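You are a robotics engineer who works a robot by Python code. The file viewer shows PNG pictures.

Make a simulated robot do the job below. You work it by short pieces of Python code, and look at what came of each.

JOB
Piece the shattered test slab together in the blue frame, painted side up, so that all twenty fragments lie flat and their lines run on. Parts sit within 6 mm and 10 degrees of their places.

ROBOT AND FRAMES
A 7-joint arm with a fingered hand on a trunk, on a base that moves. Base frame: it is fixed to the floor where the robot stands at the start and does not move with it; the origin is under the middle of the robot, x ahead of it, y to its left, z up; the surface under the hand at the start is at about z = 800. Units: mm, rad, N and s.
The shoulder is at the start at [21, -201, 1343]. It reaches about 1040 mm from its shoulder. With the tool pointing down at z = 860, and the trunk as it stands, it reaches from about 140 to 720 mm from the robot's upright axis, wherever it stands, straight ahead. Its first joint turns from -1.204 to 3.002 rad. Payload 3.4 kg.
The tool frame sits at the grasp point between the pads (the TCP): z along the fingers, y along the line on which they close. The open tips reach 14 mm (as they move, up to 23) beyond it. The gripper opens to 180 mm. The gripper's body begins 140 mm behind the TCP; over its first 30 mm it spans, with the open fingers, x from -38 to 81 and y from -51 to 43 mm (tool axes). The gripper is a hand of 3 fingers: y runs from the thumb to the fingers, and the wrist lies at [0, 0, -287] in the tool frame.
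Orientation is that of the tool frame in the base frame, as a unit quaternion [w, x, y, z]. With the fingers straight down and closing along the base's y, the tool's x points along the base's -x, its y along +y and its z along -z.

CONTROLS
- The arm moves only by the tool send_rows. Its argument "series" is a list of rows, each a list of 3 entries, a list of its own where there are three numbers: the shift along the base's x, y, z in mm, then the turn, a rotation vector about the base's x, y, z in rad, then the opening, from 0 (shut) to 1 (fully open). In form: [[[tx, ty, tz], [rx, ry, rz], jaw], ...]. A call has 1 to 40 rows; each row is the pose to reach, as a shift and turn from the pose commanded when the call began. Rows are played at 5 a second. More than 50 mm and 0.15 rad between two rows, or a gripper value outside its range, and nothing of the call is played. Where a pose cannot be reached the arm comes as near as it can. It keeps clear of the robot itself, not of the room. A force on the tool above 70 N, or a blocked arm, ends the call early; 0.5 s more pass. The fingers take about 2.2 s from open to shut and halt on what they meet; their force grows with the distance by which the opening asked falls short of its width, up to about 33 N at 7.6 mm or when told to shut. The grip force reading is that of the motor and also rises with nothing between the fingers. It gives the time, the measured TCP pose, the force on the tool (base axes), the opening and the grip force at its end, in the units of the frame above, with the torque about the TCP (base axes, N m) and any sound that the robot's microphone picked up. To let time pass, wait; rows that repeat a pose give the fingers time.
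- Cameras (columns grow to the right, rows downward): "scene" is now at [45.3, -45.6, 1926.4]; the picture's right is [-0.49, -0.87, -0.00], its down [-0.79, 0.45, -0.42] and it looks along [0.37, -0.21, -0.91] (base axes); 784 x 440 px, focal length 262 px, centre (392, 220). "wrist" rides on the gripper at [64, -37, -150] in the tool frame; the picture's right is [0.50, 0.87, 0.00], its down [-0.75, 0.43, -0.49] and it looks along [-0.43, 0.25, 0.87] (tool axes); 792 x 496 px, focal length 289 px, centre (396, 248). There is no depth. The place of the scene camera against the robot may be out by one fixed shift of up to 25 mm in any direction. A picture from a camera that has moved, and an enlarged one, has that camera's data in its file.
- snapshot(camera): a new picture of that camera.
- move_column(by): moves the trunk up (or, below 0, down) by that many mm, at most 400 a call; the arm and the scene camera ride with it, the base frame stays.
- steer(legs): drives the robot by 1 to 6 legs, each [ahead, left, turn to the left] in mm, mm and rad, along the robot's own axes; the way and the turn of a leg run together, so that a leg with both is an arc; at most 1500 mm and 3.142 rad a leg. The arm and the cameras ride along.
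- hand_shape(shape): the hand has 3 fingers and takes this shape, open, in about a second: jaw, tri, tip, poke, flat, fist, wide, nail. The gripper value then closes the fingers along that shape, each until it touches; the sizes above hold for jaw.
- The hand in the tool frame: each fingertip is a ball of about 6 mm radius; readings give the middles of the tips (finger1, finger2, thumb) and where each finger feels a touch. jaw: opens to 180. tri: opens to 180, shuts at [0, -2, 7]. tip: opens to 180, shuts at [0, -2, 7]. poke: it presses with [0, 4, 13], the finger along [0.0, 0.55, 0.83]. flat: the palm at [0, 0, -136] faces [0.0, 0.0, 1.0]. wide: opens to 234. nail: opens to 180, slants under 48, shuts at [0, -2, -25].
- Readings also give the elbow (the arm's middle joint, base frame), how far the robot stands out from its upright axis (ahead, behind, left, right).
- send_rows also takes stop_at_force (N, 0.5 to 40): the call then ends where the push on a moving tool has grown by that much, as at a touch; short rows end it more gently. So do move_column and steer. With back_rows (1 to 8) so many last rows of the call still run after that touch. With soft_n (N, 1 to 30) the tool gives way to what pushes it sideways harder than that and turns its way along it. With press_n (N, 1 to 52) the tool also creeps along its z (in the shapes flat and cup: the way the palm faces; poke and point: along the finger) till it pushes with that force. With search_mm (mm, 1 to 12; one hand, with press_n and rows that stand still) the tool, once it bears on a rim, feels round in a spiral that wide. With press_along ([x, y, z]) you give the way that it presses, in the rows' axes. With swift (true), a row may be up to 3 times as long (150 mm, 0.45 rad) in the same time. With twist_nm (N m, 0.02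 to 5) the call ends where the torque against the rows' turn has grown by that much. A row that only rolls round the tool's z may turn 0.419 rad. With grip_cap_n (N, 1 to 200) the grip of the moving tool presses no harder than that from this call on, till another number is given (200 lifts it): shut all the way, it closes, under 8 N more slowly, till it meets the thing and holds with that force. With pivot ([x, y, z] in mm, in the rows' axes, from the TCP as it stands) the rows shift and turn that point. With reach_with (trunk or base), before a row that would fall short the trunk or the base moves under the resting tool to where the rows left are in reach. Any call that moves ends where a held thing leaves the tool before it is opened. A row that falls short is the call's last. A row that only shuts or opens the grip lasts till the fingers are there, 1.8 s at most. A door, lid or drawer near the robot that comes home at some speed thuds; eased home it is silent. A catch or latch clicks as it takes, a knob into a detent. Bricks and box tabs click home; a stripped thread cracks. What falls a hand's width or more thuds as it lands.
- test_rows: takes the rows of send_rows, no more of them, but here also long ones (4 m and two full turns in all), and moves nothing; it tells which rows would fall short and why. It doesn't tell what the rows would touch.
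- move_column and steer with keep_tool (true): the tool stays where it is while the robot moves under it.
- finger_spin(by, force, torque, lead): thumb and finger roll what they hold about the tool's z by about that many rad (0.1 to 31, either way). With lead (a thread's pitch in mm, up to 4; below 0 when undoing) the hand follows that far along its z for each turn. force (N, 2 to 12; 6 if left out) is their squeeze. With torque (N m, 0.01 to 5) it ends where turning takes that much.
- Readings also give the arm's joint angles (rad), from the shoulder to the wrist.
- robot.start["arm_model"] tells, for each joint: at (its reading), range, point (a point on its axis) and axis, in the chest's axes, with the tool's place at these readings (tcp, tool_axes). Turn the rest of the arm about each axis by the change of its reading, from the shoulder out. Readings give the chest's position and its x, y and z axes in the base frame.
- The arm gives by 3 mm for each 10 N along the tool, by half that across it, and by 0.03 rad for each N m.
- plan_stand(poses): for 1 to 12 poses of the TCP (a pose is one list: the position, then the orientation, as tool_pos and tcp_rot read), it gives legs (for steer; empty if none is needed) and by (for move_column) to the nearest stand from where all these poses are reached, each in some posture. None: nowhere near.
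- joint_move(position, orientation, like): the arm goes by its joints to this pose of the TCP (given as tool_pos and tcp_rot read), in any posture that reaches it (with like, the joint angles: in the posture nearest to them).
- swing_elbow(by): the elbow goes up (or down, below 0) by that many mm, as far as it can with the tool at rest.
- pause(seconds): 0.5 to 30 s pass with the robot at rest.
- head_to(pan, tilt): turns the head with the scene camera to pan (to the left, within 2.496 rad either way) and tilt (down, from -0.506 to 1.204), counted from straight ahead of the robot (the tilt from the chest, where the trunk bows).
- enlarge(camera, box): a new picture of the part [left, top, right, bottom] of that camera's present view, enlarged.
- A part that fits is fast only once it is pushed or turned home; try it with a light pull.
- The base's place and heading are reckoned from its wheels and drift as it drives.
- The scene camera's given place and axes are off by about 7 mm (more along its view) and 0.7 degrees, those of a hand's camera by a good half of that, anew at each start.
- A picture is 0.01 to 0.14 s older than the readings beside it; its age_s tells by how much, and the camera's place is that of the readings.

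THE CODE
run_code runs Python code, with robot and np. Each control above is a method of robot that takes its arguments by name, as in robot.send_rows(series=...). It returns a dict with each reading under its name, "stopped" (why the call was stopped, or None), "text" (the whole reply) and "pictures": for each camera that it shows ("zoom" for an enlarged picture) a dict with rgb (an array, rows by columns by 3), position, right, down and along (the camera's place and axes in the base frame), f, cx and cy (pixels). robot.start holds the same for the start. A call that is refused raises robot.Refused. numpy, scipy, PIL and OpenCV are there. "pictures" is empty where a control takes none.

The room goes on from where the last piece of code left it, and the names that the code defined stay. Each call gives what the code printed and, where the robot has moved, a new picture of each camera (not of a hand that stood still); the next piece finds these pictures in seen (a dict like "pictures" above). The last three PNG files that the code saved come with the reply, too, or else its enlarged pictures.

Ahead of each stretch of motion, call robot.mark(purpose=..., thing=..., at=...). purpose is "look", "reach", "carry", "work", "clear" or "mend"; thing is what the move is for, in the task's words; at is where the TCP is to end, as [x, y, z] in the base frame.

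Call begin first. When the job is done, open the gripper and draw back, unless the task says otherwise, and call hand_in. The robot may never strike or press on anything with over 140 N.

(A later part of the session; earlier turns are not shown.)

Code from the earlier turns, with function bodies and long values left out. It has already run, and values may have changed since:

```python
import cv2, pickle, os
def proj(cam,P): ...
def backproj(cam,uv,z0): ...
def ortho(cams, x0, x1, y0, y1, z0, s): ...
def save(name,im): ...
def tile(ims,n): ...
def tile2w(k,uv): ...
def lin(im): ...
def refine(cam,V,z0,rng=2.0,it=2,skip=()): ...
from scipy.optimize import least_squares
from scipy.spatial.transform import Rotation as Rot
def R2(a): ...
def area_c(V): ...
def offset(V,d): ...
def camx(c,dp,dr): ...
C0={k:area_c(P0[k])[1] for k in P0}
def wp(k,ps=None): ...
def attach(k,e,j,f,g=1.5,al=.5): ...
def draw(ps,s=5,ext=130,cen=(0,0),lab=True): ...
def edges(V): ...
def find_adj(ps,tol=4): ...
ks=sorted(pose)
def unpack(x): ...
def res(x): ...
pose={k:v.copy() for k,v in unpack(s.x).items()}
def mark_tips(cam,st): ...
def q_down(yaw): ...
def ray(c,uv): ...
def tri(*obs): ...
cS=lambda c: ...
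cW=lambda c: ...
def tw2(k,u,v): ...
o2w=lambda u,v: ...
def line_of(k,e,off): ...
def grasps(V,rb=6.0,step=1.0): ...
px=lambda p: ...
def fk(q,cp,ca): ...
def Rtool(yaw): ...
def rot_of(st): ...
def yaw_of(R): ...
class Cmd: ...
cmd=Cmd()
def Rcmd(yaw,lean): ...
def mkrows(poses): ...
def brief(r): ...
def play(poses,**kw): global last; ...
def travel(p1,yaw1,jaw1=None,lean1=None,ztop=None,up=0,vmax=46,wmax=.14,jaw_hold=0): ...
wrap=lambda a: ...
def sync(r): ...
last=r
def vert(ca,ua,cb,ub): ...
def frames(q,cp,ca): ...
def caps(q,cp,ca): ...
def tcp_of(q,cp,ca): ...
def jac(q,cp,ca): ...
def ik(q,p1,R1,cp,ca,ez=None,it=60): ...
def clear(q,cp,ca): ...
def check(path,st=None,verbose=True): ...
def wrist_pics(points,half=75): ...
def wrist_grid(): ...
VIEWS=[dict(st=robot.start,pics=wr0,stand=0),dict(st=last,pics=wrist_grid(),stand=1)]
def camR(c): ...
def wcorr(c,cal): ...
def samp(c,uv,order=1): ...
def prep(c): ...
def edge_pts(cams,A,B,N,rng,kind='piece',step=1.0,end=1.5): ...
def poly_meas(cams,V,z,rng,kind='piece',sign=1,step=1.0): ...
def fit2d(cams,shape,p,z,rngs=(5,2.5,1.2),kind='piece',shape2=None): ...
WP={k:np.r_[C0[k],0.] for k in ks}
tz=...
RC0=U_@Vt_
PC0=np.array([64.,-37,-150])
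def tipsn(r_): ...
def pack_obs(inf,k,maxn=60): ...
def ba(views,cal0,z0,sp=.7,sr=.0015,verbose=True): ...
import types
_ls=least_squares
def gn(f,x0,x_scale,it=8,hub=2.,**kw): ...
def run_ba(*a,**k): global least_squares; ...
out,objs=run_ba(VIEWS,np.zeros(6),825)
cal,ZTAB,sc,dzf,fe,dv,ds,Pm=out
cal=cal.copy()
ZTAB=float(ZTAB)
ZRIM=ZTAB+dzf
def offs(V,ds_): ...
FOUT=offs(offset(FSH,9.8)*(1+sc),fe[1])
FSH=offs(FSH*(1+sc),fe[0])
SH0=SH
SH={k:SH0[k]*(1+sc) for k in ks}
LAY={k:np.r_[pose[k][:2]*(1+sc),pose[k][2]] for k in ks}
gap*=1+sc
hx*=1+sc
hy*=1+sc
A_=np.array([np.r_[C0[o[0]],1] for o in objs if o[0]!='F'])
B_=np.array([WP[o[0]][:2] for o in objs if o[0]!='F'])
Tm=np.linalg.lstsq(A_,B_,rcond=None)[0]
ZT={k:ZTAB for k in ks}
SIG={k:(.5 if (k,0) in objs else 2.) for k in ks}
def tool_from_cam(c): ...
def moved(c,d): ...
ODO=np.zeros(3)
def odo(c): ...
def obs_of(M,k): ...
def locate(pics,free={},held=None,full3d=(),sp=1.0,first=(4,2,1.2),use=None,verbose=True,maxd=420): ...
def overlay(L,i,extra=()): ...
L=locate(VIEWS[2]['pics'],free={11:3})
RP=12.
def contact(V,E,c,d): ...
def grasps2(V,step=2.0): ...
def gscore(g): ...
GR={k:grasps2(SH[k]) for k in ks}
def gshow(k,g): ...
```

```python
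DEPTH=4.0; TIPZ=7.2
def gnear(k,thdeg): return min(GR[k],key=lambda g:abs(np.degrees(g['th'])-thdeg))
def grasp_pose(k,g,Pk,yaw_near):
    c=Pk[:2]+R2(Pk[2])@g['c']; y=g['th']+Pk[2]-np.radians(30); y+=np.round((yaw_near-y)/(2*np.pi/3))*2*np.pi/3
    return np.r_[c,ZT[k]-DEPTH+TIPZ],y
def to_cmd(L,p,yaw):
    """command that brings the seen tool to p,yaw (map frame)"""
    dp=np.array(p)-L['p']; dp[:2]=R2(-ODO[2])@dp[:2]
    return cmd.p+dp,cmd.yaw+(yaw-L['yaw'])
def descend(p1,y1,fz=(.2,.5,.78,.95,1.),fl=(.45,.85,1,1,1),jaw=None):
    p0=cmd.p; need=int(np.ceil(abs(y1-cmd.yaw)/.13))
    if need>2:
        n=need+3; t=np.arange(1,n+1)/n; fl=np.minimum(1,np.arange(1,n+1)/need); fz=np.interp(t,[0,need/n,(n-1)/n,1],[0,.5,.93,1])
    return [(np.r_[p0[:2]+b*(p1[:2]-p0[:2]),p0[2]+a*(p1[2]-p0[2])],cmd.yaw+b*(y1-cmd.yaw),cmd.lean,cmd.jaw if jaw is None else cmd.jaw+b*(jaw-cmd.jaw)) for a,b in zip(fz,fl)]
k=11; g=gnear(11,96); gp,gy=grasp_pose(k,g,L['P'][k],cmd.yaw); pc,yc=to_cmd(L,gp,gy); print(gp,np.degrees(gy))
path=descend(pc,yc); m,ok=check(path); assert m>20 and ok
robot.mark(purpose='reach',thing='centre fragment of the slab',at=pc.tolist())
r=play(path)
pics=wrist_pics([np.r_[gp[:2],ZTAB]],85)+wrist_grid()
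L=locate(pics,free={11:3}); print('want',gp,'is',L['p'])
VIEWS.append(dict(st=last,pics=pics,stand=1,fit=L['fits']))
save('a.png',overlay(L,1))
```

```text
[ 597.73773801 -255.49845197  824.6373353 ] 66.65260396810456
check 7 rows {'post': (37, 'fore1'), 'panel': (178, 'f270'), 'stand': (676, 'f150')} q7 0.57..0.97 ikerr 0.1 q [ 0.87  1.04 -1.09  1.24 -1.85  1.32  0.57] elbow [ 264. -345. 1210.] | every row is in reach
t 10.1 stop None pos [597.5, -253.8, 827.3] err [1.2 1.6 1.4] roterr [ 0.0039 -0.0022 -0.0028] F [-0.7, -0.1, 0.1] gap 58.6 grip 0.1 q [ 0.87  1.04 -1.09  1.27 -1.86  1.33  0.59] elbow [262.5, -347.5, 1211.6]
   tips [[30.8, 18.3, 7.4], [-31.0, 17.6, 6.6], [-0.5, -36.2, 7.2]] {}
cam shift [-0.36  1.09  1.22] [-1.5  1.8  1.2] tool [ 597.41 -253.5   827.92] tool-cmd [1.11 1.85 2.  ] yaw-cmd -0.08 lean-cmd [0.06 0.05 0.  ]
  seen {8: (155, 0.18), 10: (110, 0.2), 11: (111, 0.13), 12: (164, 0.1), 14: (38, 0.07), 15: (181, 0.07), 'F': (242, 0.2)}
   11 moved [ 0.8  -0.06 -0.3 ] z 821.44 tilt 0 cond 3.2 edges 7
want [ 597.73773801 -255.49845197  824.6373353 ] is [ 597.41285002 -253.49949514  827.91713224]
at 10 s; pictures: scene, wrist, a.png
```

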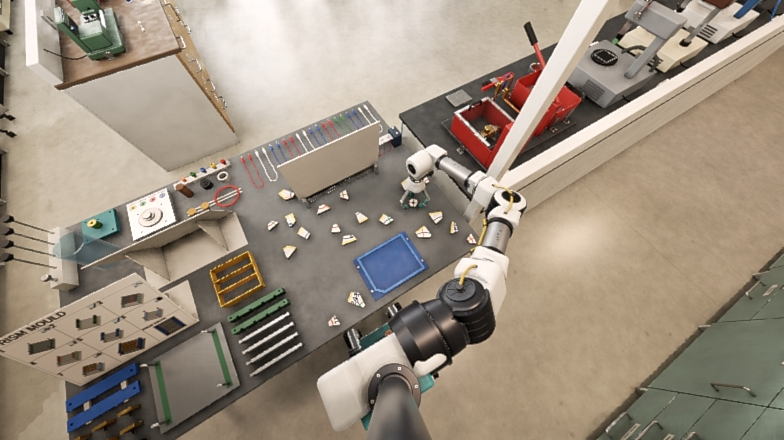

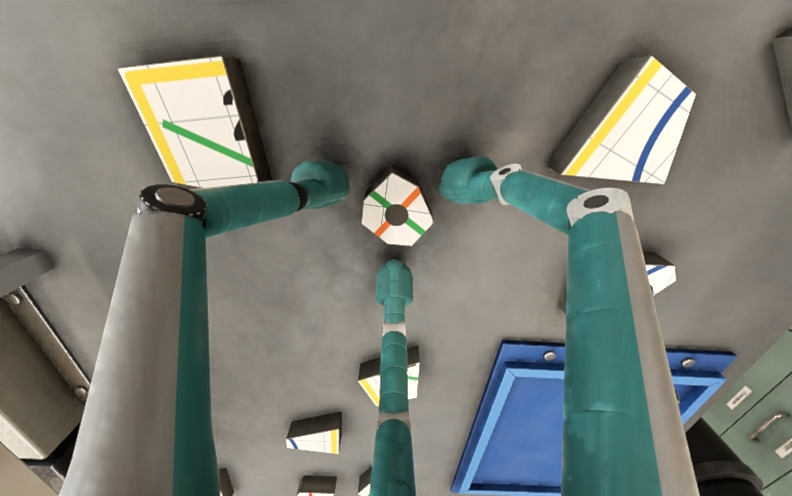

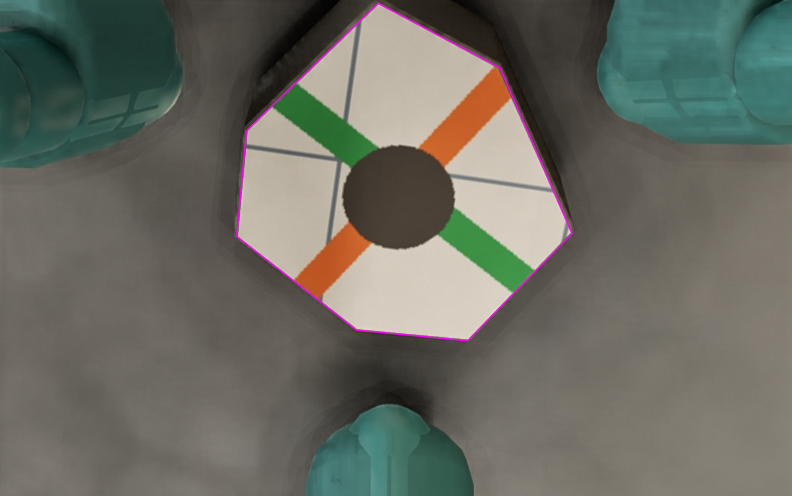

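```python
pics2=wrist_pics([np.r_[gp[:2],ZTAB]],85)+wrist_grid()
print(pics[0]['position'],pics[-1]['position'],pics2[0]['position'])
L=locate(pics2,free={11:3})
# refit the old views with the new shapes, then adjust again
def refit(v,free={}):
    global ODO
    Lv=locate(v['pics'],free=free,verbose=False,maxd=700,sp=1.5); v['fit']={k:f for k,f in Lv['fits'].items() if f[1]['cond']>2 and f[1]['n']>40}
for v in VIEWS: refit(v)
def pack_obs(inf,k,maxn=60):
    M=inf['M']; idx=np.linspace(0,len(M)-1,min(maxn,len(M))).astype(int); M=[M[i] for i in idx]
    o=obs_of(M,k); o['si']=np.array([m[0] for m in M]); o['e']=np.array([m[1] for m in M]); return o
out,objs=run_ba(VIEWS,cal,ZTAB,sp=.7,sr=.002)
```

```text
[ 606.4 -328.2  976.6] [ 606.4 -328.2  976.6] [ 606.4 -328.2  976.6]
cam shift [-0.31  1.15  1.26] [-1.7  1.9  1.4] tool [ 597.44 -253.48  827.94] tool-cmd [1.13 1.87 2.02] yaw-cmd -0.07 lean-cmd [0.05 0.06 0.  ]
  seen {8: (156, 0.19), 10: (113, 0.2), 11: (112, 0.12), 12: (158, 0.09), 14: (38, 0.07), 15: (181, 0.06), 'F': (240, 0.19)}
   11 moved [ 0.82 -0.03 -0.3 ] z 821.44 tilt 0 cond 3.2 edges 7
cal [ 8.5750e-01  5.3996e+00  3.8274e+00  5.0000e-03  1.0000e-04 -3.3000e-03] +- [4.050e-01 3.154e-01 1.017e+00 1.000e-03 2.200e-03 3.400e-03]
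z 820.87 scale -0.0011 rim -4.14 +- [1.2158 0.0035 0.0752] rms 0.1176801241022074
frame edges [[-0.01  0.07  0.03 -0.05  0.08]
 [ 0.06  0.07  0.02  0.05  0.07]]
[[ 0.08  0.03 -0.53 -2.16 -0.53  0.04]
 [ 1.15 -0.15 -0.05 -3.01  0.13  0.32]
 [-0.34 -0.44  0.34  2.3   1.58  0.12]
 [-0.72  0.58  0.22  0.86  1.49  0.02]]
[[ 1.5593e+00  6.1230e-01  1.1000e-03]
 [-0.0000e+00 -0.0000e+00 -0.0000e+00]]
at 10 s; pictures: 154_zoom.png, 155_zoom.png, 156_zoom.png
```

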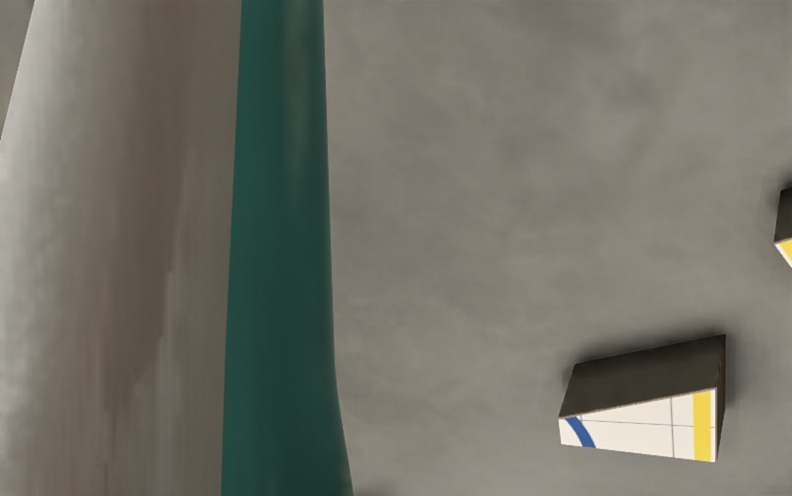

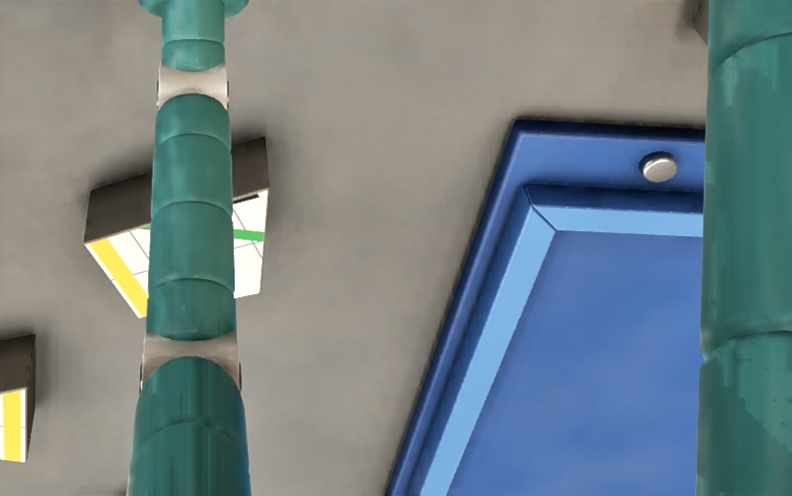

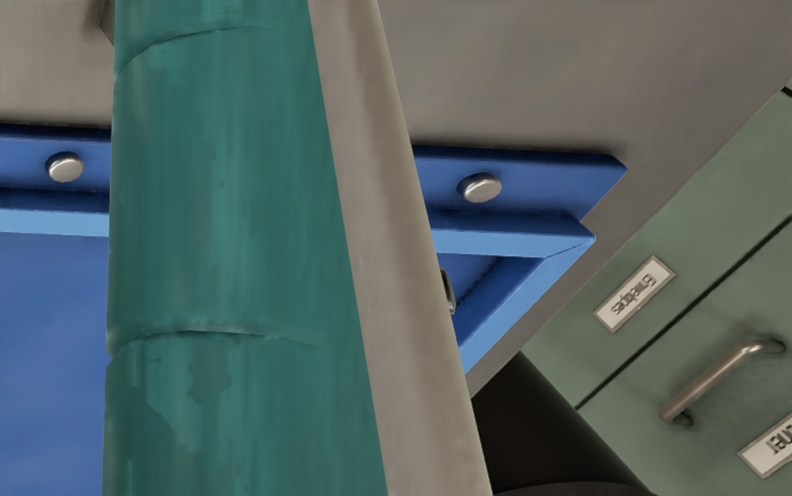

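```python
gp,gy=grasp_pose(k,g,L['P'][k],cmd.yaw); pc,yc=to_cmd(L,gp,gy)
path=[(pc,yc,cmd.lean,cmd.jaw),(pc,yc,cmd.lean,0.)]
r=play(path,grip_cap_n=10); print(r['text'])
def tcp_pics(half=95):
    full=robot.snapshot(camera='wrist')['pictures']['wrist']
    return [full,robot.enlarge(camera='wrist',box=[396-half,215-int(half*.626),396+half,215+int(half*.626)])['pictures']['zoom']]
pics=wrist_grid(); a=tcp_pics(); pics=[a[0],a[1]]+pics
L=locate(pics,free={11:3},full3d=[11]); print('want',gp,'is',L['p'])
save('a.png',overlay(L,1))
```

```text
t 11.6 stop None pos [597.1, -255.6, 823.4] err [0.3 1.8 0.8] roterr [ 0.0028 -0.0006  0.0028] F [0.3, 0.0, -1.7] gap 35.4 grip 7.3 q [ 0.86  1.04 -1.09  1.26 -1.85  1.32  0.58] elbow [266.2, -343.6, 1208.8]
   tips [[20.1, 11.4, 7.1], [-20.5, 13.5, 7.9], [-0.2, -23.6, 6.6]] {'touch': [[15.6, 9.0, 6.8], [-18.0, 10.8, 7.1], [-0.9, -19.4, 7.1]]}
clock: 11.6
tool_pos: [597.1, -255.6, 823.4]
tcp_rot: [0.001, -0.548, 0.836, 0.001]
force: [0.3, 0.0, -1.7]
moment: [0.01, -0.06, 0.01]
finger_gap: 35.4
grip_force: 7.3
shape: jaw
fingertips: [[20.1, 11.4, 7.1], [-20.5, 13.5, 7.9], [-0.2, -23.6, 6.6]]
touch: [[15.6, 9.0, 6.8], [-18.0, 10.8, 7.1], [-0.9, -19.4, 7.1]]
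joint angles: [0.86, 1.044, -1.089, 1.26, -1.854, 1.321, 0.585]
elbow: [266.2, -343.6, 1208.8]
joints allow a turn about the tool's z of: [2.443, -3.491]
trunk travel left (down, up): [-448.0, 94.0]
robot x, y, heading: [65.2, 173.6, 0.0]
stands out: [602.0, 282.0, 271.0, 603.0]
chest position: [69.1, 166.8, 1341.8]
chest axes: [[1.0, 0.0056, -0.0075], [-0.0056, 1.0, 0.0058], [0.0075, -0.0058, 1.0]]
head pan, tilt: [-0.517, 1.127]
stops so far: 1
cam shift [0.19 0.48 2.34] [-3.4  0.1  1.6] tool [ 597.09 -256.04  824.25] tool-cmd [0.34 1.38 1.63] yaw-cmd 0.24 lean-cmd [0.05 0.08 0.  ]
  seen {8: (151, 0.16), 10: (111, 0.21), 11: (88, 0.07), 12: (148, 0.08), 14: (73, 0.08), 15: (180, 0.06), 'F': (250, 0.22)}
   11 moved [0.54 0.55 1.57] z 820.63 tilt [-0.84 -0.38] cond 3.1 edges 7
want [ 597.88550656 -255.547852    824.6373353 ] is [ 597.08784511 -256.04179474  824.24656924]
at 12 s; pictures: scene, wrist, a.png
```

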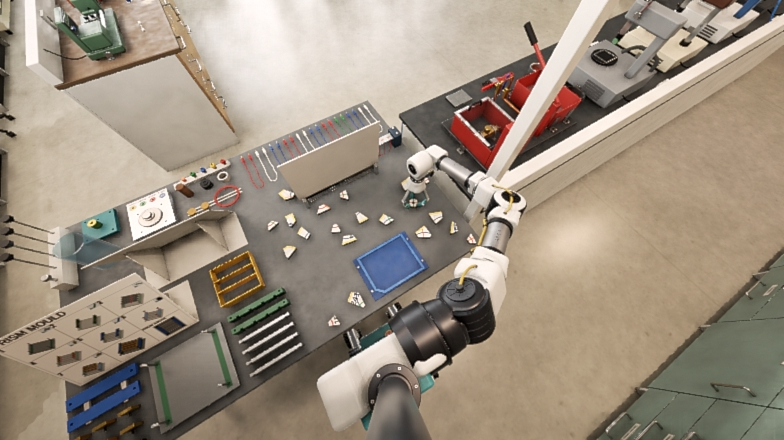

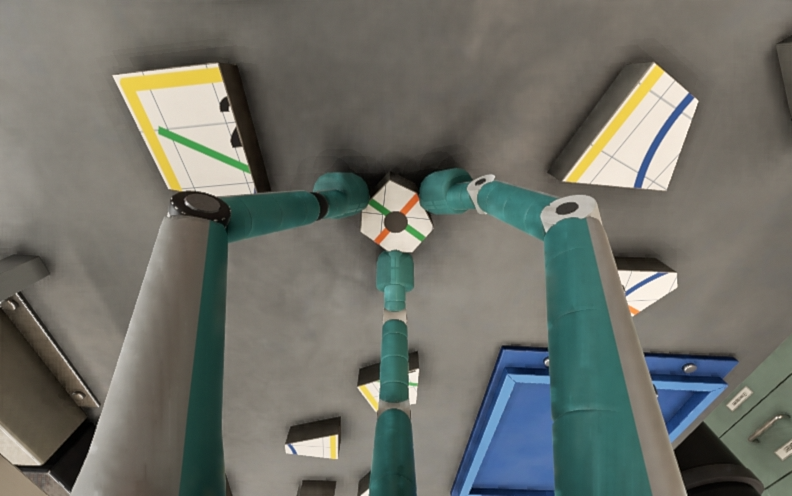

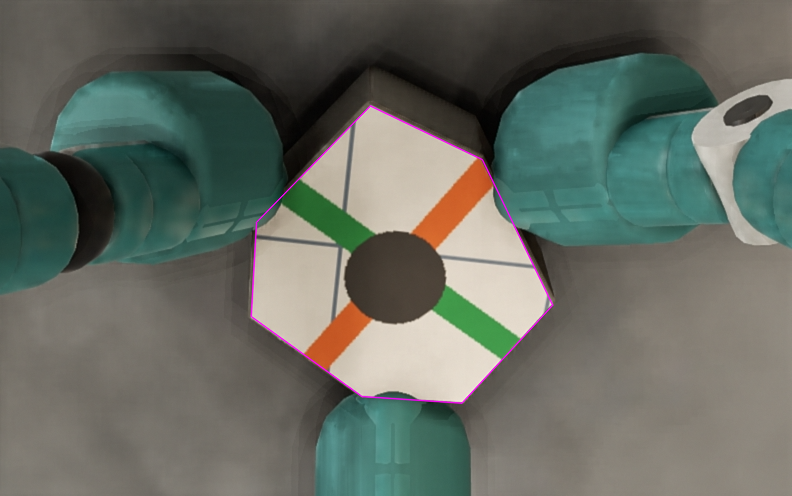

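```python
def held_from(L,k):
    X=np.r_[L['P'][k][:2],L['Z'][k] if k in L['TL'] else ZT[k]]; return (k,L['R'].T@(X-L['p']),wrap(L['P'][k][2]-L['yaw']))
COMP=.992
def target(k,comp=None):
    F=WP['F']; c=np.array([(FSH[0,0]+FSH[1,0]+FSH[2,0]+FSH[3,0])/4,(FSH[1,1]+FSH[2,1]+FSH[0,1]+FSH[4,1])/4]); a=F[2]+np.pi/2
    cc=LAY[11][:2]; xy=cc+(LAY[k][:2]-cc)*(COMP if comp is None else comp)
    return np.r_[F[:2]+R2(F[2])@c+R2(a)@xy,LAY[k][2]+a]
def place_pose(held,T,ztop,yaw_near,lean=np.zeros(3)):
    k,x,dy=held; y=T[2]-dy; y+=np.round((yaw_near-y)/(2*np.pi))*2*np.pi
    return np.r_[T[:2],ztop]-Rcmd(y,lean).apply(x),y
ZFLOOR=809.3; TH=18.
held=held_from(L,11); print(held)
T=target(11); pp,py=place_pose(held,T,ZFLOOR+2*TH+7,cmd.yaw+wrap(T[2]-WP[11][2])); print(T,pp,np.degrees(py))
path=travel(pp,py,ztop=885,up=25); m,ok=check(path); assert m>20 and ok
robot.mark(purpose='carry',thing='centre fragment into the blue frame',at=(pp-[0,0,25]).tolist())
r=play(path)
def all_pics():
    a=tcp_pics(); return a+[robot.enlarge(camera='wrist',box=[l,t,l+264,t+165])['pictures']['zoom'] for t in (0,150,300) for l in (40,264,488)]
pics=all_pics(); L=locate(pics,held=held); print(L['held'])
VIEWS.append(dict(st=last,pics=pics,stand=1,fit={k:f for k,f in L['fits'].items() if k!=11}))
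save('a.png',overlay(L,1))
```

```text
(11, array([0.09939271, 1.06231973, 3.62213944]), np.float64(-1.1248310264410568))
[386.05493086 -27.74112402   1.66378347] [386.32890341 -26.70993968 855.92213944] 159.77584145370577
check 16 rows {'post': (41, 'fore1'), 'panel': (179, 'f270'), 'stand': (560, 'f270')} q7 -0.16..0.58 ikerr 0.2 q [ 0.83  1.07 -1.29  2.15 -2.07  1.44 -0.16] elbow [ 249. -351. 1205.] | every row is in reach
t 15.3 stop None pos [385.1, -25.9, 856.5] err [-1.2  0.8  0.6] roterr [0.0004 0.002  0.0033] F [0.4, -0.8, -0.7] gap 36.6 grip 9.4 q [ 0.84  1.06 -1.3   2.16 -2.07  1.45 -0.14] elbow [251.9, -346.7, 1208.1]
   tips [[19.8, 11.3, 7.2], [-22.0, 12.7, 7.1], [-0.1, -21.9, 6.2]] {'touch': [[15.3, 9.0, 7.1], [-18.7, 11.3, 7.2], [-1.0, -19.0, 5.5]]}
cam shift [-0.51 -3.44  0.42] [-3.8 -0.3 -3.8] tool [386.22 -29.59 857.56] tool-cmd [-0.11 -2.88  1.64] yaw-cmd 0.05 lean-cmd [-0.1   0.17 -0.  ]
  seen {14: (170, 0.18), 16: (40, 0.1), 17: (74, 0.36), 18: (158, 0.18), 'F': (405, 0.22), 11: (87, 0.1)}
   11 moved [-0.75 -3.47  5.09] z 853.90 tilt [-0.01 -0.8 ] cond 3.1 edges 7
(11, array([-0.22837121,  0.87013386,  3.66224505]), np.float64(-1.032106706872396))
at 15 s; pictures: scene, wrist, a.png
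```

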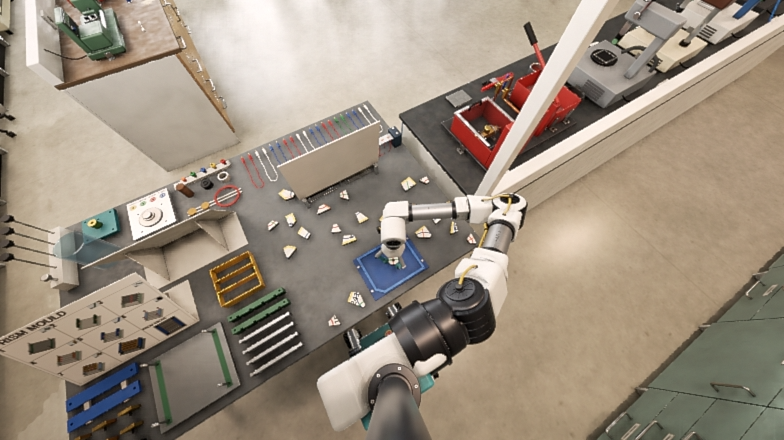

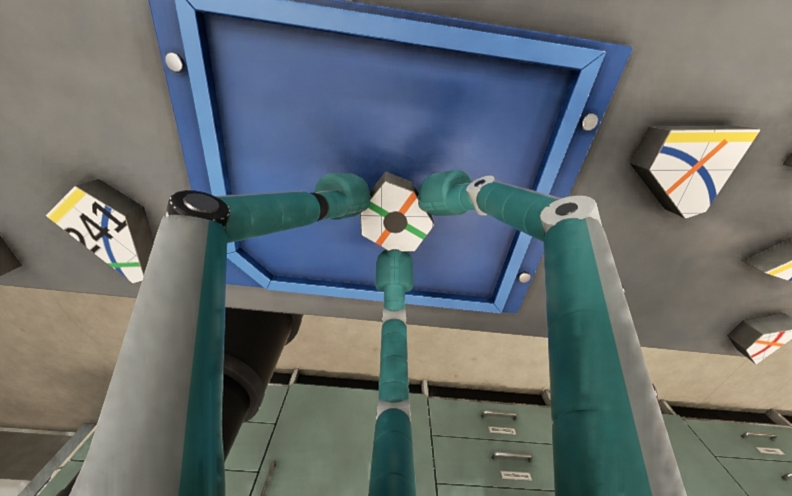

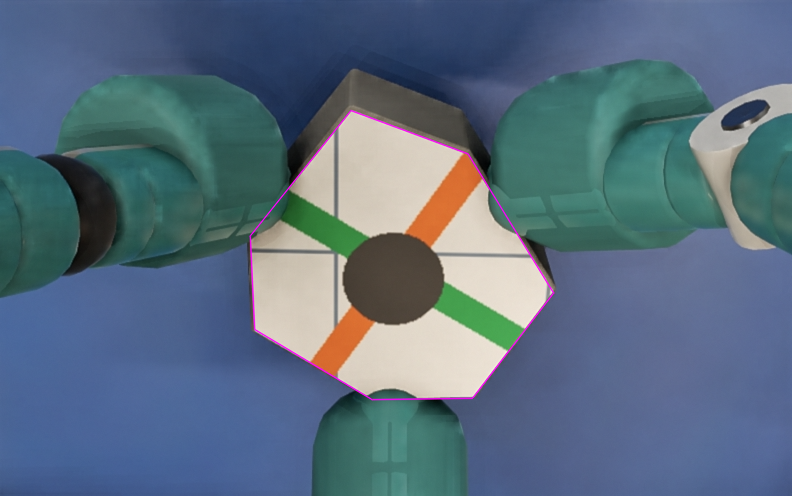

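```python
z6=robot.enlarge(camera='wrist',box=[350,165,440,225])['pictures']['zoom']; save('a.png',cv2.resize(z6['rgb'],None,fx=2,fy=2,interpolation=cv2.INTER_CUBIC))
L2=locate(all_pics(),held=L['held']); print(L2['held'])
# frame edge residual lines
for vv,LL in (('now',L2),):
    M=LL['fits']['F'][1]['M']; c=LL['cams'][0]; Pf=LL['P']['F']
    for si,sh in enumerate((FSH,FOUT)):
        for e,(a,b,t,n,l) in enumerate(edges(sh)):
            ry=np.array([m[2] for m in M if m[0]==si and m[1]==e])
            if len(ry)<5: continue
            D=ry@camR(c).T; X=c['position']+D*((ZRIM-c['position'][2])/D[:,2])[:,None]; X=(X[:,:2]-Pf[:2])@R2(Pf[2])
            s_=(X-a)@t; d_=(X-a)@n; pf=np.polyfit(s_,d_,1); print(si,e,len(ry),'from %.0f to %.0f'%(s_.min(),s_.max()),np.round(np.polyval(pf,[s_.min(),s_.max()]),2),round(np.std(d_-np.polyval(pf,s_)),2))
z7=robot.enlarge(camera='wrist',box=[520,30,652,113])['pictures']['zoom']; save('b.png',z7['rgb'])
```

```text
cam shift [-0.46 -3.4   0.39] [-3.9 -0.1 -3.7] tool [386.23 -29.58 857.55] tool-cmd [-0.1  -2.87  1.63] yaw-cmd 0.06 lean-cmd [-0.11  0.19 -0.  ]
  seen {14: (174, 0.18), 16: (40, 0.1), 17: (74, 0.35), 18: (159, 0.19), 'F': (406, 0.21), 11: (87, 0.1)}
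   11 moved [-0.5  -3.75 -0.19] z 853.86 tilt [ 0.02 -0.78] cond 3.1 edges 7
(11, array([-0.23699364,  0.87444255,  3.686755  ]), np.float64(-1.03171123900254))
0 0 80 from 1 to 207 [ 0.22 -0.01] 0.09
0 1 55 from 1 to 169 [-0.03  0.43] 0.14
0 2 67 from 2 to 184 [ 0.13 -0.07] 0.09
0 3 13 from 2 to 33 [-0.05 -0.15] 0.07
0 4 24 from 2 to 96 [-0.29  0.75] 0.19
1 0 58 from 74 to 227 [-0.08 -0.2 ] 0.02
1 1 54 from 1 to 186 [-0.26  0.09] 0.1
1 3 14 from 4 to 38 [-0.04 -0.14] 0.03
1 4 41 from 49 to 149 [-0.28  0.42] 0.03
at 15 s; pictures: a.png, b.png
```

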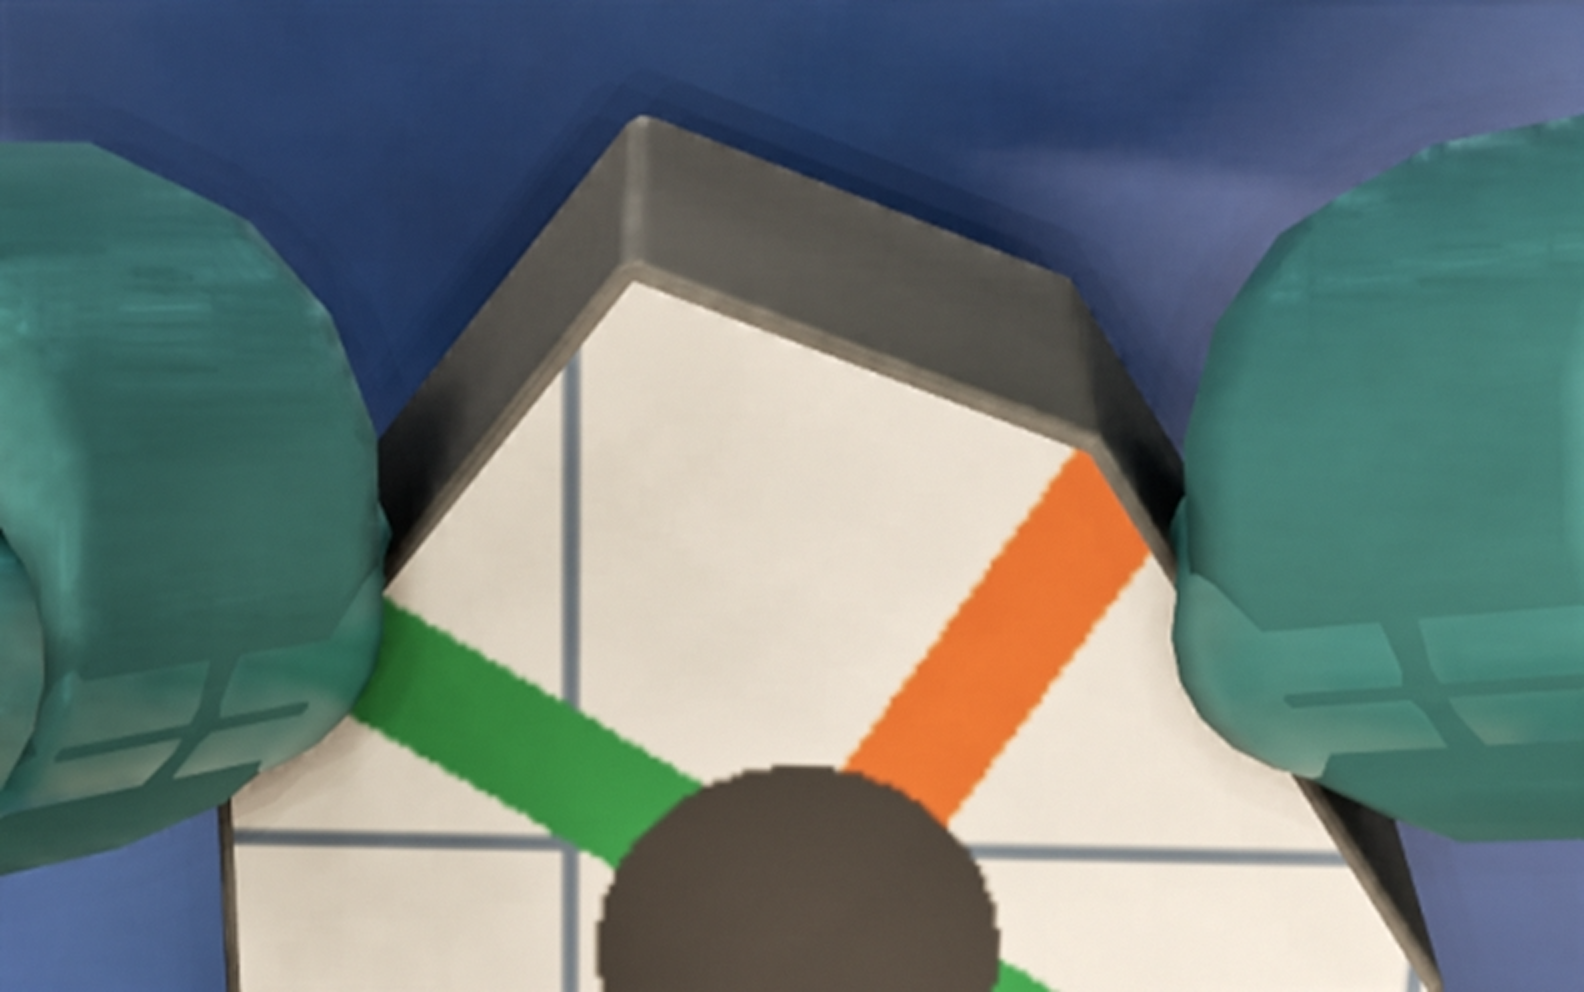

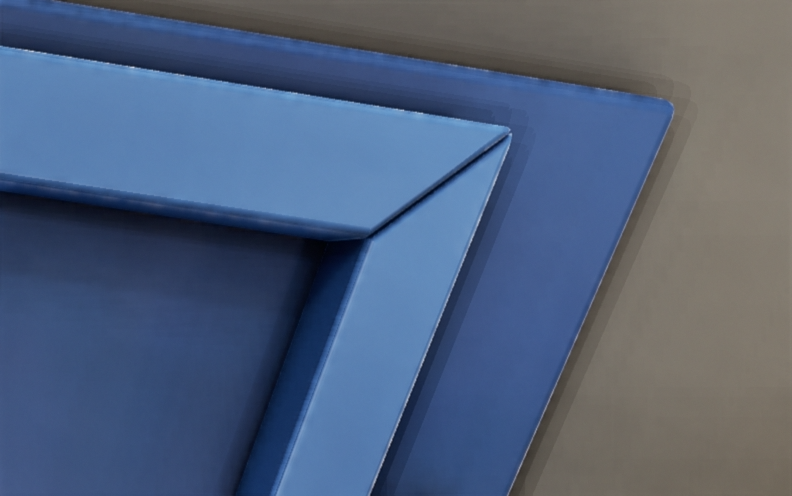

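```python
def frame_shape(hx_,hy_,ch): return np.array([[hx_,hy_],[hx_,-hy_],[-hx_,-hy_],[-hx_,hy_-ch],[-hx_+ch,hy_]])
FSH=frame_shape(85.15,104.8,24.1); FOUT=offset(FSH,9.45); WP['F'][:2]+=R2(WP['F'][2])@[0.05,.35]
for v in VIEWS:
    if v is VIEWS[-1]:
        Lv=locate(v['pics'],held=L['held'],verbose=False,sp=2); v['fit']={k:f for k,f in Lv['fits'].items() if k!=11 and f[1]['cond']>2}
    else: refit(v)
out,objs=run_ba(VIEWS,cal,ZTAB,sp=1.,sr=.002)
```

```text
cal [ 1.2485e+00  5.3580e+00  3.8776e+00  4.7000e-03 -1.8000e-03  2.0000e-04] +- [3.534e-01 3.054e-01 9.593e-01 9.000e-04 1.800e-03 2.900e-03]
z 820.02 scale 0.0016 rim -4.34 +- [1.2057 0.0033 0.0571] rms 0.12093566434066463
frame edges [[ 0.02  0.13  0.01 -0.12  0.15]
 [ 0.09  0.23  0.07  0.15  0.18]]
[[ 0.12  0.13 -0.21 -1.65 -0.27  0.22]
 [ 0.95  0.42  0.08 -2.45  0.27  1.47]
 [-0.51 -0.14  0.07  2.39  1.24  1.1 ]
 [-0.93  1.06 -0.1   0.62  0.22  0.47]
 [ 0.37 -1.78  0.17 -2.53 -0.16 -3.83]]
[[ 1.0752  1.1898  0.0021]
 [-0.     -0.     -0.    ]]
at 15 s; pictures: none, as the robot has not moved
```

```python
def adopt(out,objs):
    global cal,ZTAB,ZRIM,FSH,FOUT,SH,LAY,gap,hx,hy
    cal_,z,sc,dzf,fe,dv,ds,Pm=out; cal=cal_.copy(); ZTAB=float(z); ZRIM=ZTAB+dzf
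    FOUT=offs(FOUT*(1+sc),fe[1]); FSH=offs(FSH*(1+sc),fe[0]); SH={k:SH[k]*(1+sc) for k in ks}; LAY={k:LAY[k]*[1+sc,1+sc,1] for k in ks}; gap*=1+sc;hx*=1+sc;hy*=1+sc
    A_=np.array([np.r_[WP[o[0]][:2],1] for o in objs]); Tm=np.linalg.lstsq(A_,Pm[:,:2],rcond=None)[0]
    for k in ks:
        if (k,0) not in objs: WP[k][:2]=np.r_[WP[k][:2],1]@Tm
    for o,p in zip(objs,Pm): WP[o[0]]=p.copy()
    for k in ks: ZT[k]=ZTAB
    ZT['F']=ZRIM
adopt(out,objs); print(np.round(FSH,2),2*hx,2*hy,WP['F'])
L=locate(pics,held=L['held'],sp=1.5); print(L['held'])
z8=robot.enlarge(camera='wrist',box=[330,228,462,311])['pictures']['zoom']
im=np.clip(z8['rgb'].astype(float)*1.3,0,255).astype(np.uint8)
for y in range(0,496,20): cv2.line(im,(300,y),(310,y),(255,0,0),1); cv2.putText(im,str(y),(265,y+4),0,.35,(255,0,0),1)
save('a.png',cv2.resize(im[:,200:600],None,fx=2,fy=2,interpolation=cv2.INTER_CUBIC))
Rc=RC0@Rot.from_rotvec(cal[3:]).as_matrix(); pcam=PC0+RC0@cal[:3]
def z_on_gen(c,v,rin):
    d=Rc@np.array([(387-c['cx'])/c['f'],(v-c['cy'])/c['f'],1]); u=np.array([np.cos(np.radians(150)),np.sin(np.radians(150)),0]); t=(rin-pcam@u)/(d@u); return (pcam+t*d)[2]
print('mark z (open)',z_on_gen(tz[1],245,29.4),'top end',z_on_gen(tz[1],338,29.4))
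```

```text
[[  85.31  105.12]
 [  85.31 -105.1 ]
 [ -85.3  -105.1 ]
 [ -85.3    80.65]
 [ -60.84  105.12]] 207.53501704589098 167.63612676445564 [ 3.89683720e+02 -1.75184634e+01  4.36855240e-02]
cam shift [ 0.22 -1.8   0.25] [-2.5 -0.8 -3.8] tool [387.02 -27.76 857.34] tool-cmd [ 0.69 -1.05  1.42] yaw-cmd 0.05 lean-cmd [-0.03  0.15 -0.  ]
  seen {14: (175, 0.15), 16: (40, 0.1), 17: (60, 0.28), 18: (157, 0.13), 'F': (422, 0.16), 11: (86, 0.1)}
   11 moved [ 0.1  -2.08 -0.5 ] z 853.31 tilt [-0.36 -0.91] cond 3.1 edges 7
(11, array([-0.36861413,  1.07799403,  4.04027141]), np.float64(-1.036967050739209))
mark z (open) -14.634295266600986 top end -28.60454814152922
at 15 s; pictures: a.png
```

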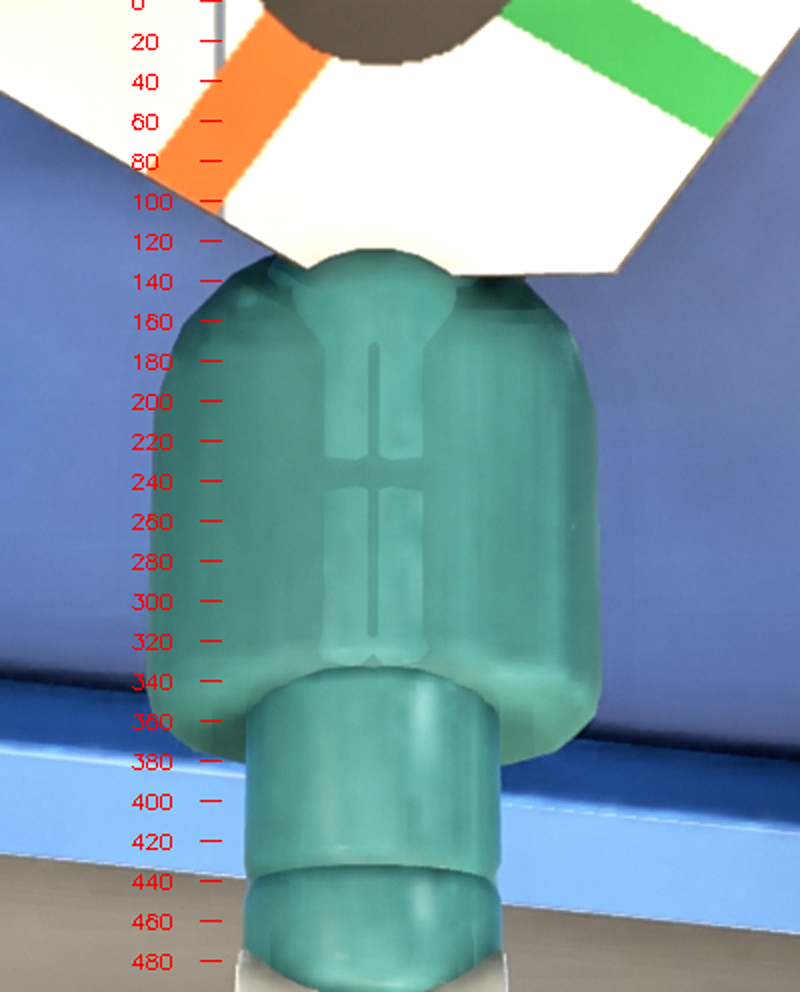

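```python
from scipy.optimize import brentq
rin=brentq(lambda r_:z_on_gen(z8,236.5,r_)+14.63,5,40); print('rin',rin,'top face at tool z',z_on_gen(z8,124,rin),'check',z_on_gen(z8,332,rin))
ZFLOOR=ZRIM-8.0
held=L['held']; T=target(11); pp,py=place_pose(held,T,ZFLOOR+TH+4,cmd.yaw); pc,yc=to_cmd(L,pp,py)
path=descend(pc,yc,fz=(.25,.65,.92,1),fl=(.5,.9,1,1)); r=play(path)
pics=all_pics(); L=locate(pics,held=held,sp=1.5); print(L['held'],'target',T,'is',L['P'][11])
```

```text
rin 20.304120543446196 top face at tool z 6.656162121635788 check -29.51014529371527
t 16.5 stop None pos [387.7, -21.7, 835.0] err [1.1 2.2 2.7] roterr [0.0028 0.0035 0.0017] F [-1.0, -0.6, -0.9] gap 35.5 grip 10.5 q [ 0.8   1.04 -1.3   2.12 -2.11  1.42 -0.06] elbow [251.4, -344.1, 1190.2]
   tips [[19.8, 11.3, 7.2], [-22.0, 12.7, 7.1], [0.1, -22.5, 7.4]] {'touch': [[14.8, 9.3, 6.5], [-19.6, 9.6, 7.2], [-1.2, -19.2, 6.5]]}
cam shift [ 0.64 -2.07  0.47] [ 1.1  1.4 -0.1] tool [387.9  -24.12 834.35] tool-cmd [ 1.33 -0.17  2.06] yaw-cmd 0.08 lean-cmd [0.23 0.32 0.  ]
  seen {14: (117, 0.16), 18: (131, 0.12), 'F': (425, 0.16), 11: (91, 0.1)}
   11 moved [ 0.42 -1.62 -0.25] z 830.14 tilt [ 0.03 -0.39] cond 3.2 edges 7
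(11, array([-0.49455293,  0.83490881,  4.21353865]), np.float64(-1.0412109339608424)) target [386.46847555 -25.81483261   1.65802554] is [387.07407945 -24.64298141   1.65419891]
at 16 s; pictures: scene, wrist, 207_zoom.png, 208_zoom.png, 209_zoom.png
```

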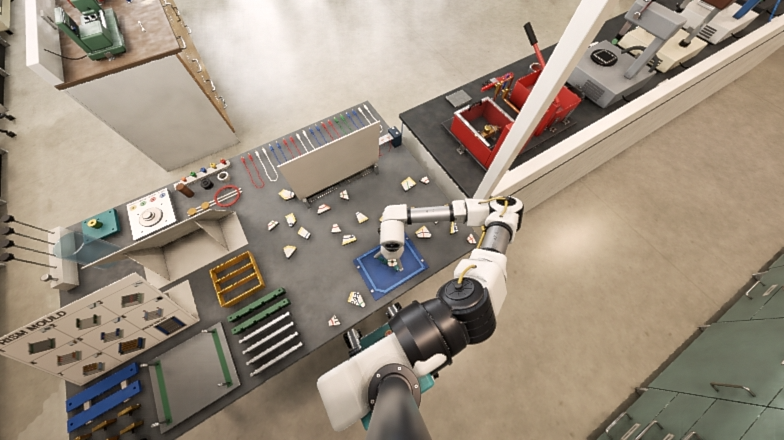

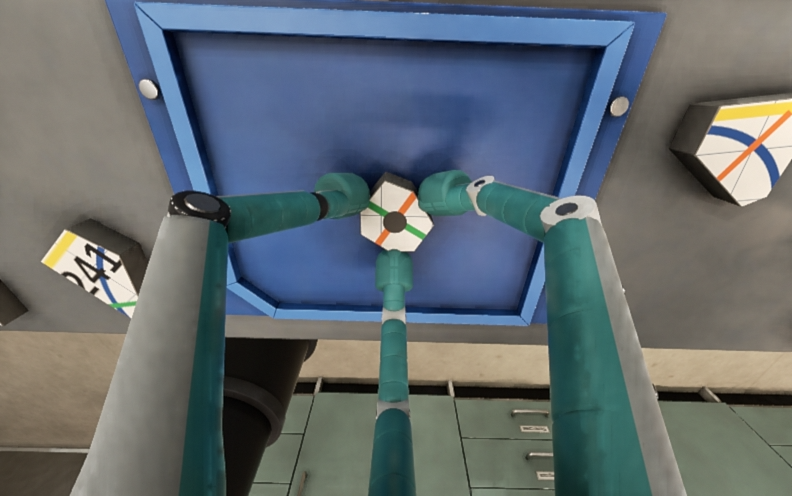

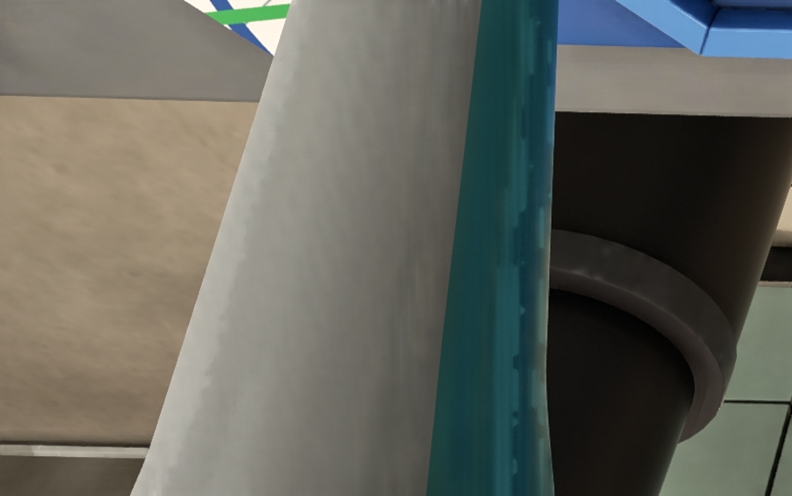

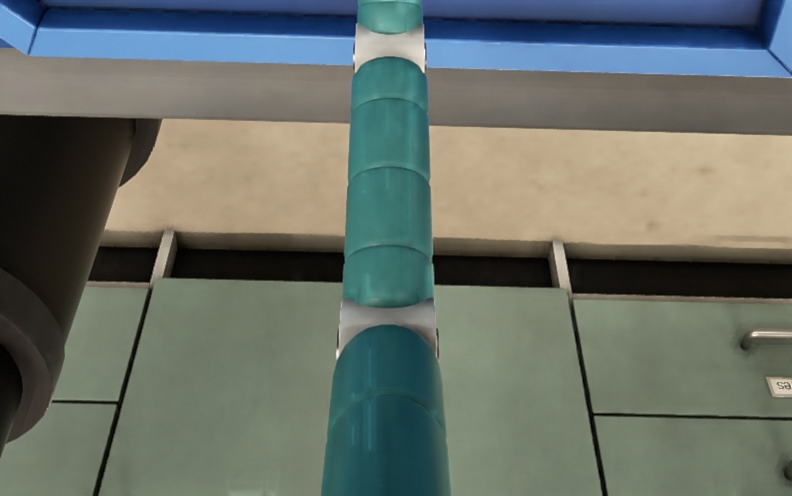

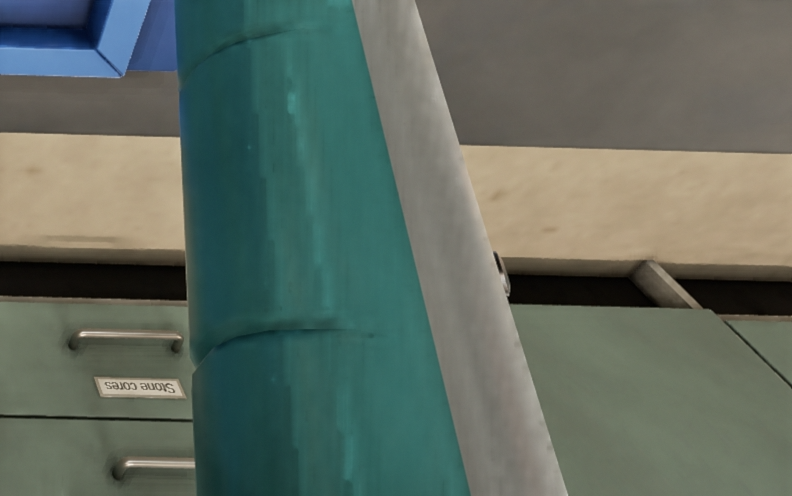

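```python
held=L['held']; pp,py=place_pose(held,T,ZFLOOR+TH-2.5,cmd.yaw); pc,yc=to_cmd(L,pp,py)
path=descend(pc,yc,fz=(.2,.45,.65,.85,1),fl=(.8,1,1,1,1)); r=play(path,stop_at_force=2.5)
if r['stopped']: sync(r)
pics=all_pics(); L=locate(pics,held=held,sp=1.5); print(L['held'],'target',T,'is',L['P'][11])
save('a.png',overlay(L,1))
```

```text
t 17.6 stop None pos [385.3, -22.9, 828.9] err [-0.6  2.2  3.6] roterr [ 0.0048  0.003  -0.0021] F [-0.3, -1.2, 0.8] gap 34.9 grip 10.0 q [ 0.79  1.04 -1.31  2.11 -2.12  1.41 -0.06] elbow [251.2, -340.6, 1193.4]
   tips [[19.8, 11.3, 7.2], [-22.0, 12.7, 7.1], [0.1, -22.5, 7.4]] {'touch': [[15.3, 9.6, 6.6], [-18.3, 11.4, 7.3], [-1.1, -18.9, 7.5]]}
cam shift [ 1.36 -0.59 -0.54] [ 0.6  0.2 -1.1] tool [387.49 -25.35 828.91] tool-cmd [ 1.55 -0.25  3.58] yaw-cmd -0.09 lean-cmd [0.3 0.3 0. ]
  seen {14: (110, 0.17), 18: (139, 0.13), 'F': (393, 0.17), 11: (89, 0.1)}
   11 moved [ 1.29 -0.47  0.06] z 824.58 tilt [0.21 0.02] cond 3.2 edges 7
(11, array([-0.5077461 ,  0.90293001,  4.3316398 ]), np.float64(-1.0391309000699787)) target [386.46847555 -25.81483261   1.65802554] is [386.6233366  -25.92030545   1.65713445]
at 18 s; pictures: scene, wrist, a.png
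```

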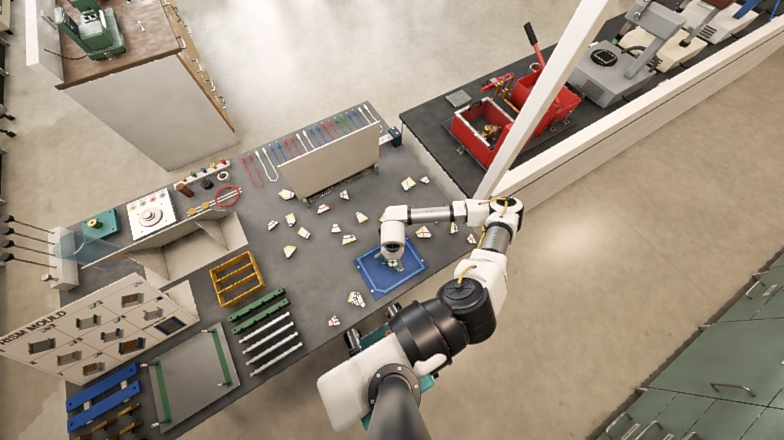

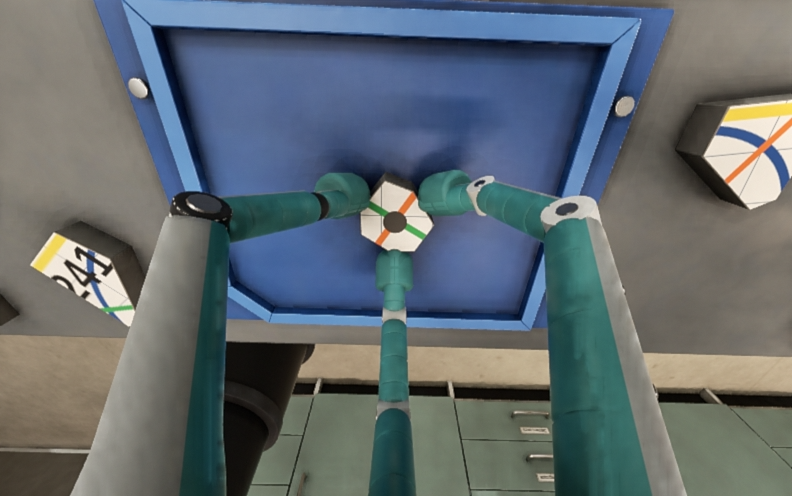

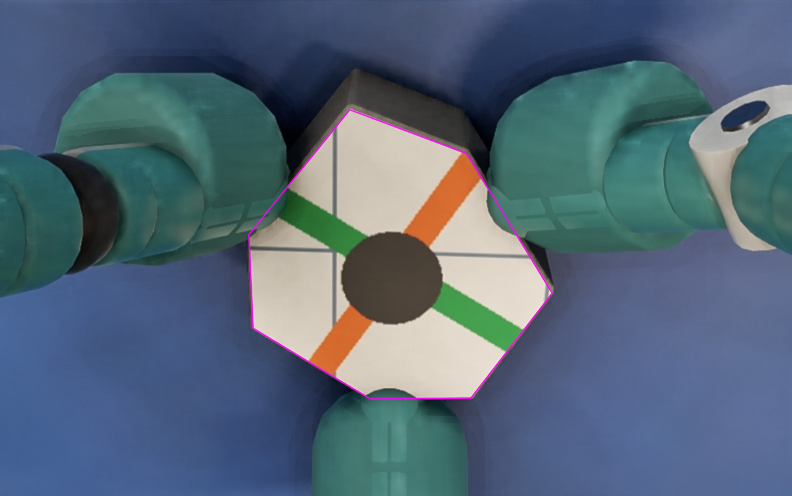

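```python
WP[11]=L['P'][11].copy(); ZT[11]=824.6
robot.mark(purpose='clear',thing='centre fragment',at=(cmd.p+[0,0,30]).tolist())
r=play([(cmd.p+[0,0,1.],cmd.yaw,cmd.lean,.27)])
pics=all_pics(); L=locate(pics,free={11:3},full3d=[11],sp=1.5)
save('a.png',overlay(L,1))
# thickness from vertical edge
```

```text
t 18.4 stop None pos [385.0, -23.2, 828.7] err [-0.9  1.9  2.4] roterr [ 0.0028  0.0035 -0.0021] F [0.2, -0.6, 0.2] gap 41.0 grip 0.1 q [ 0.79  1.04 -1.31  2.11 -2.12  1.41 -0.06] elbow [250.7, -342.2, 1193.7]
   tips [[21.3, 11.6, 6.4], [-23.2, 14.4, 6.8], [-0.1, -25.8, 6.7]] {}
cam shift [ 0.71 -0.02 -0.38] [-0.8 -2.9 -0.9] tool [387.04 -25.36 828.6 ] tool-cmd [ 1.1  -0.26  2.26] yaw-cmd -0.07 lean-cmd [0.2  0.14 0.  ]
  seen {11: (112, 0.07), 14: (108, 0.11), 18: (134, 0.14), 'F': (268, 0.13)}
   11 moved [-0.5   0.33  0.33] z 824.60 tilt [ 0.4  -0.13] cond 3.3 edges 7
at 19 s; pictures: scene, wrist, a.png
```

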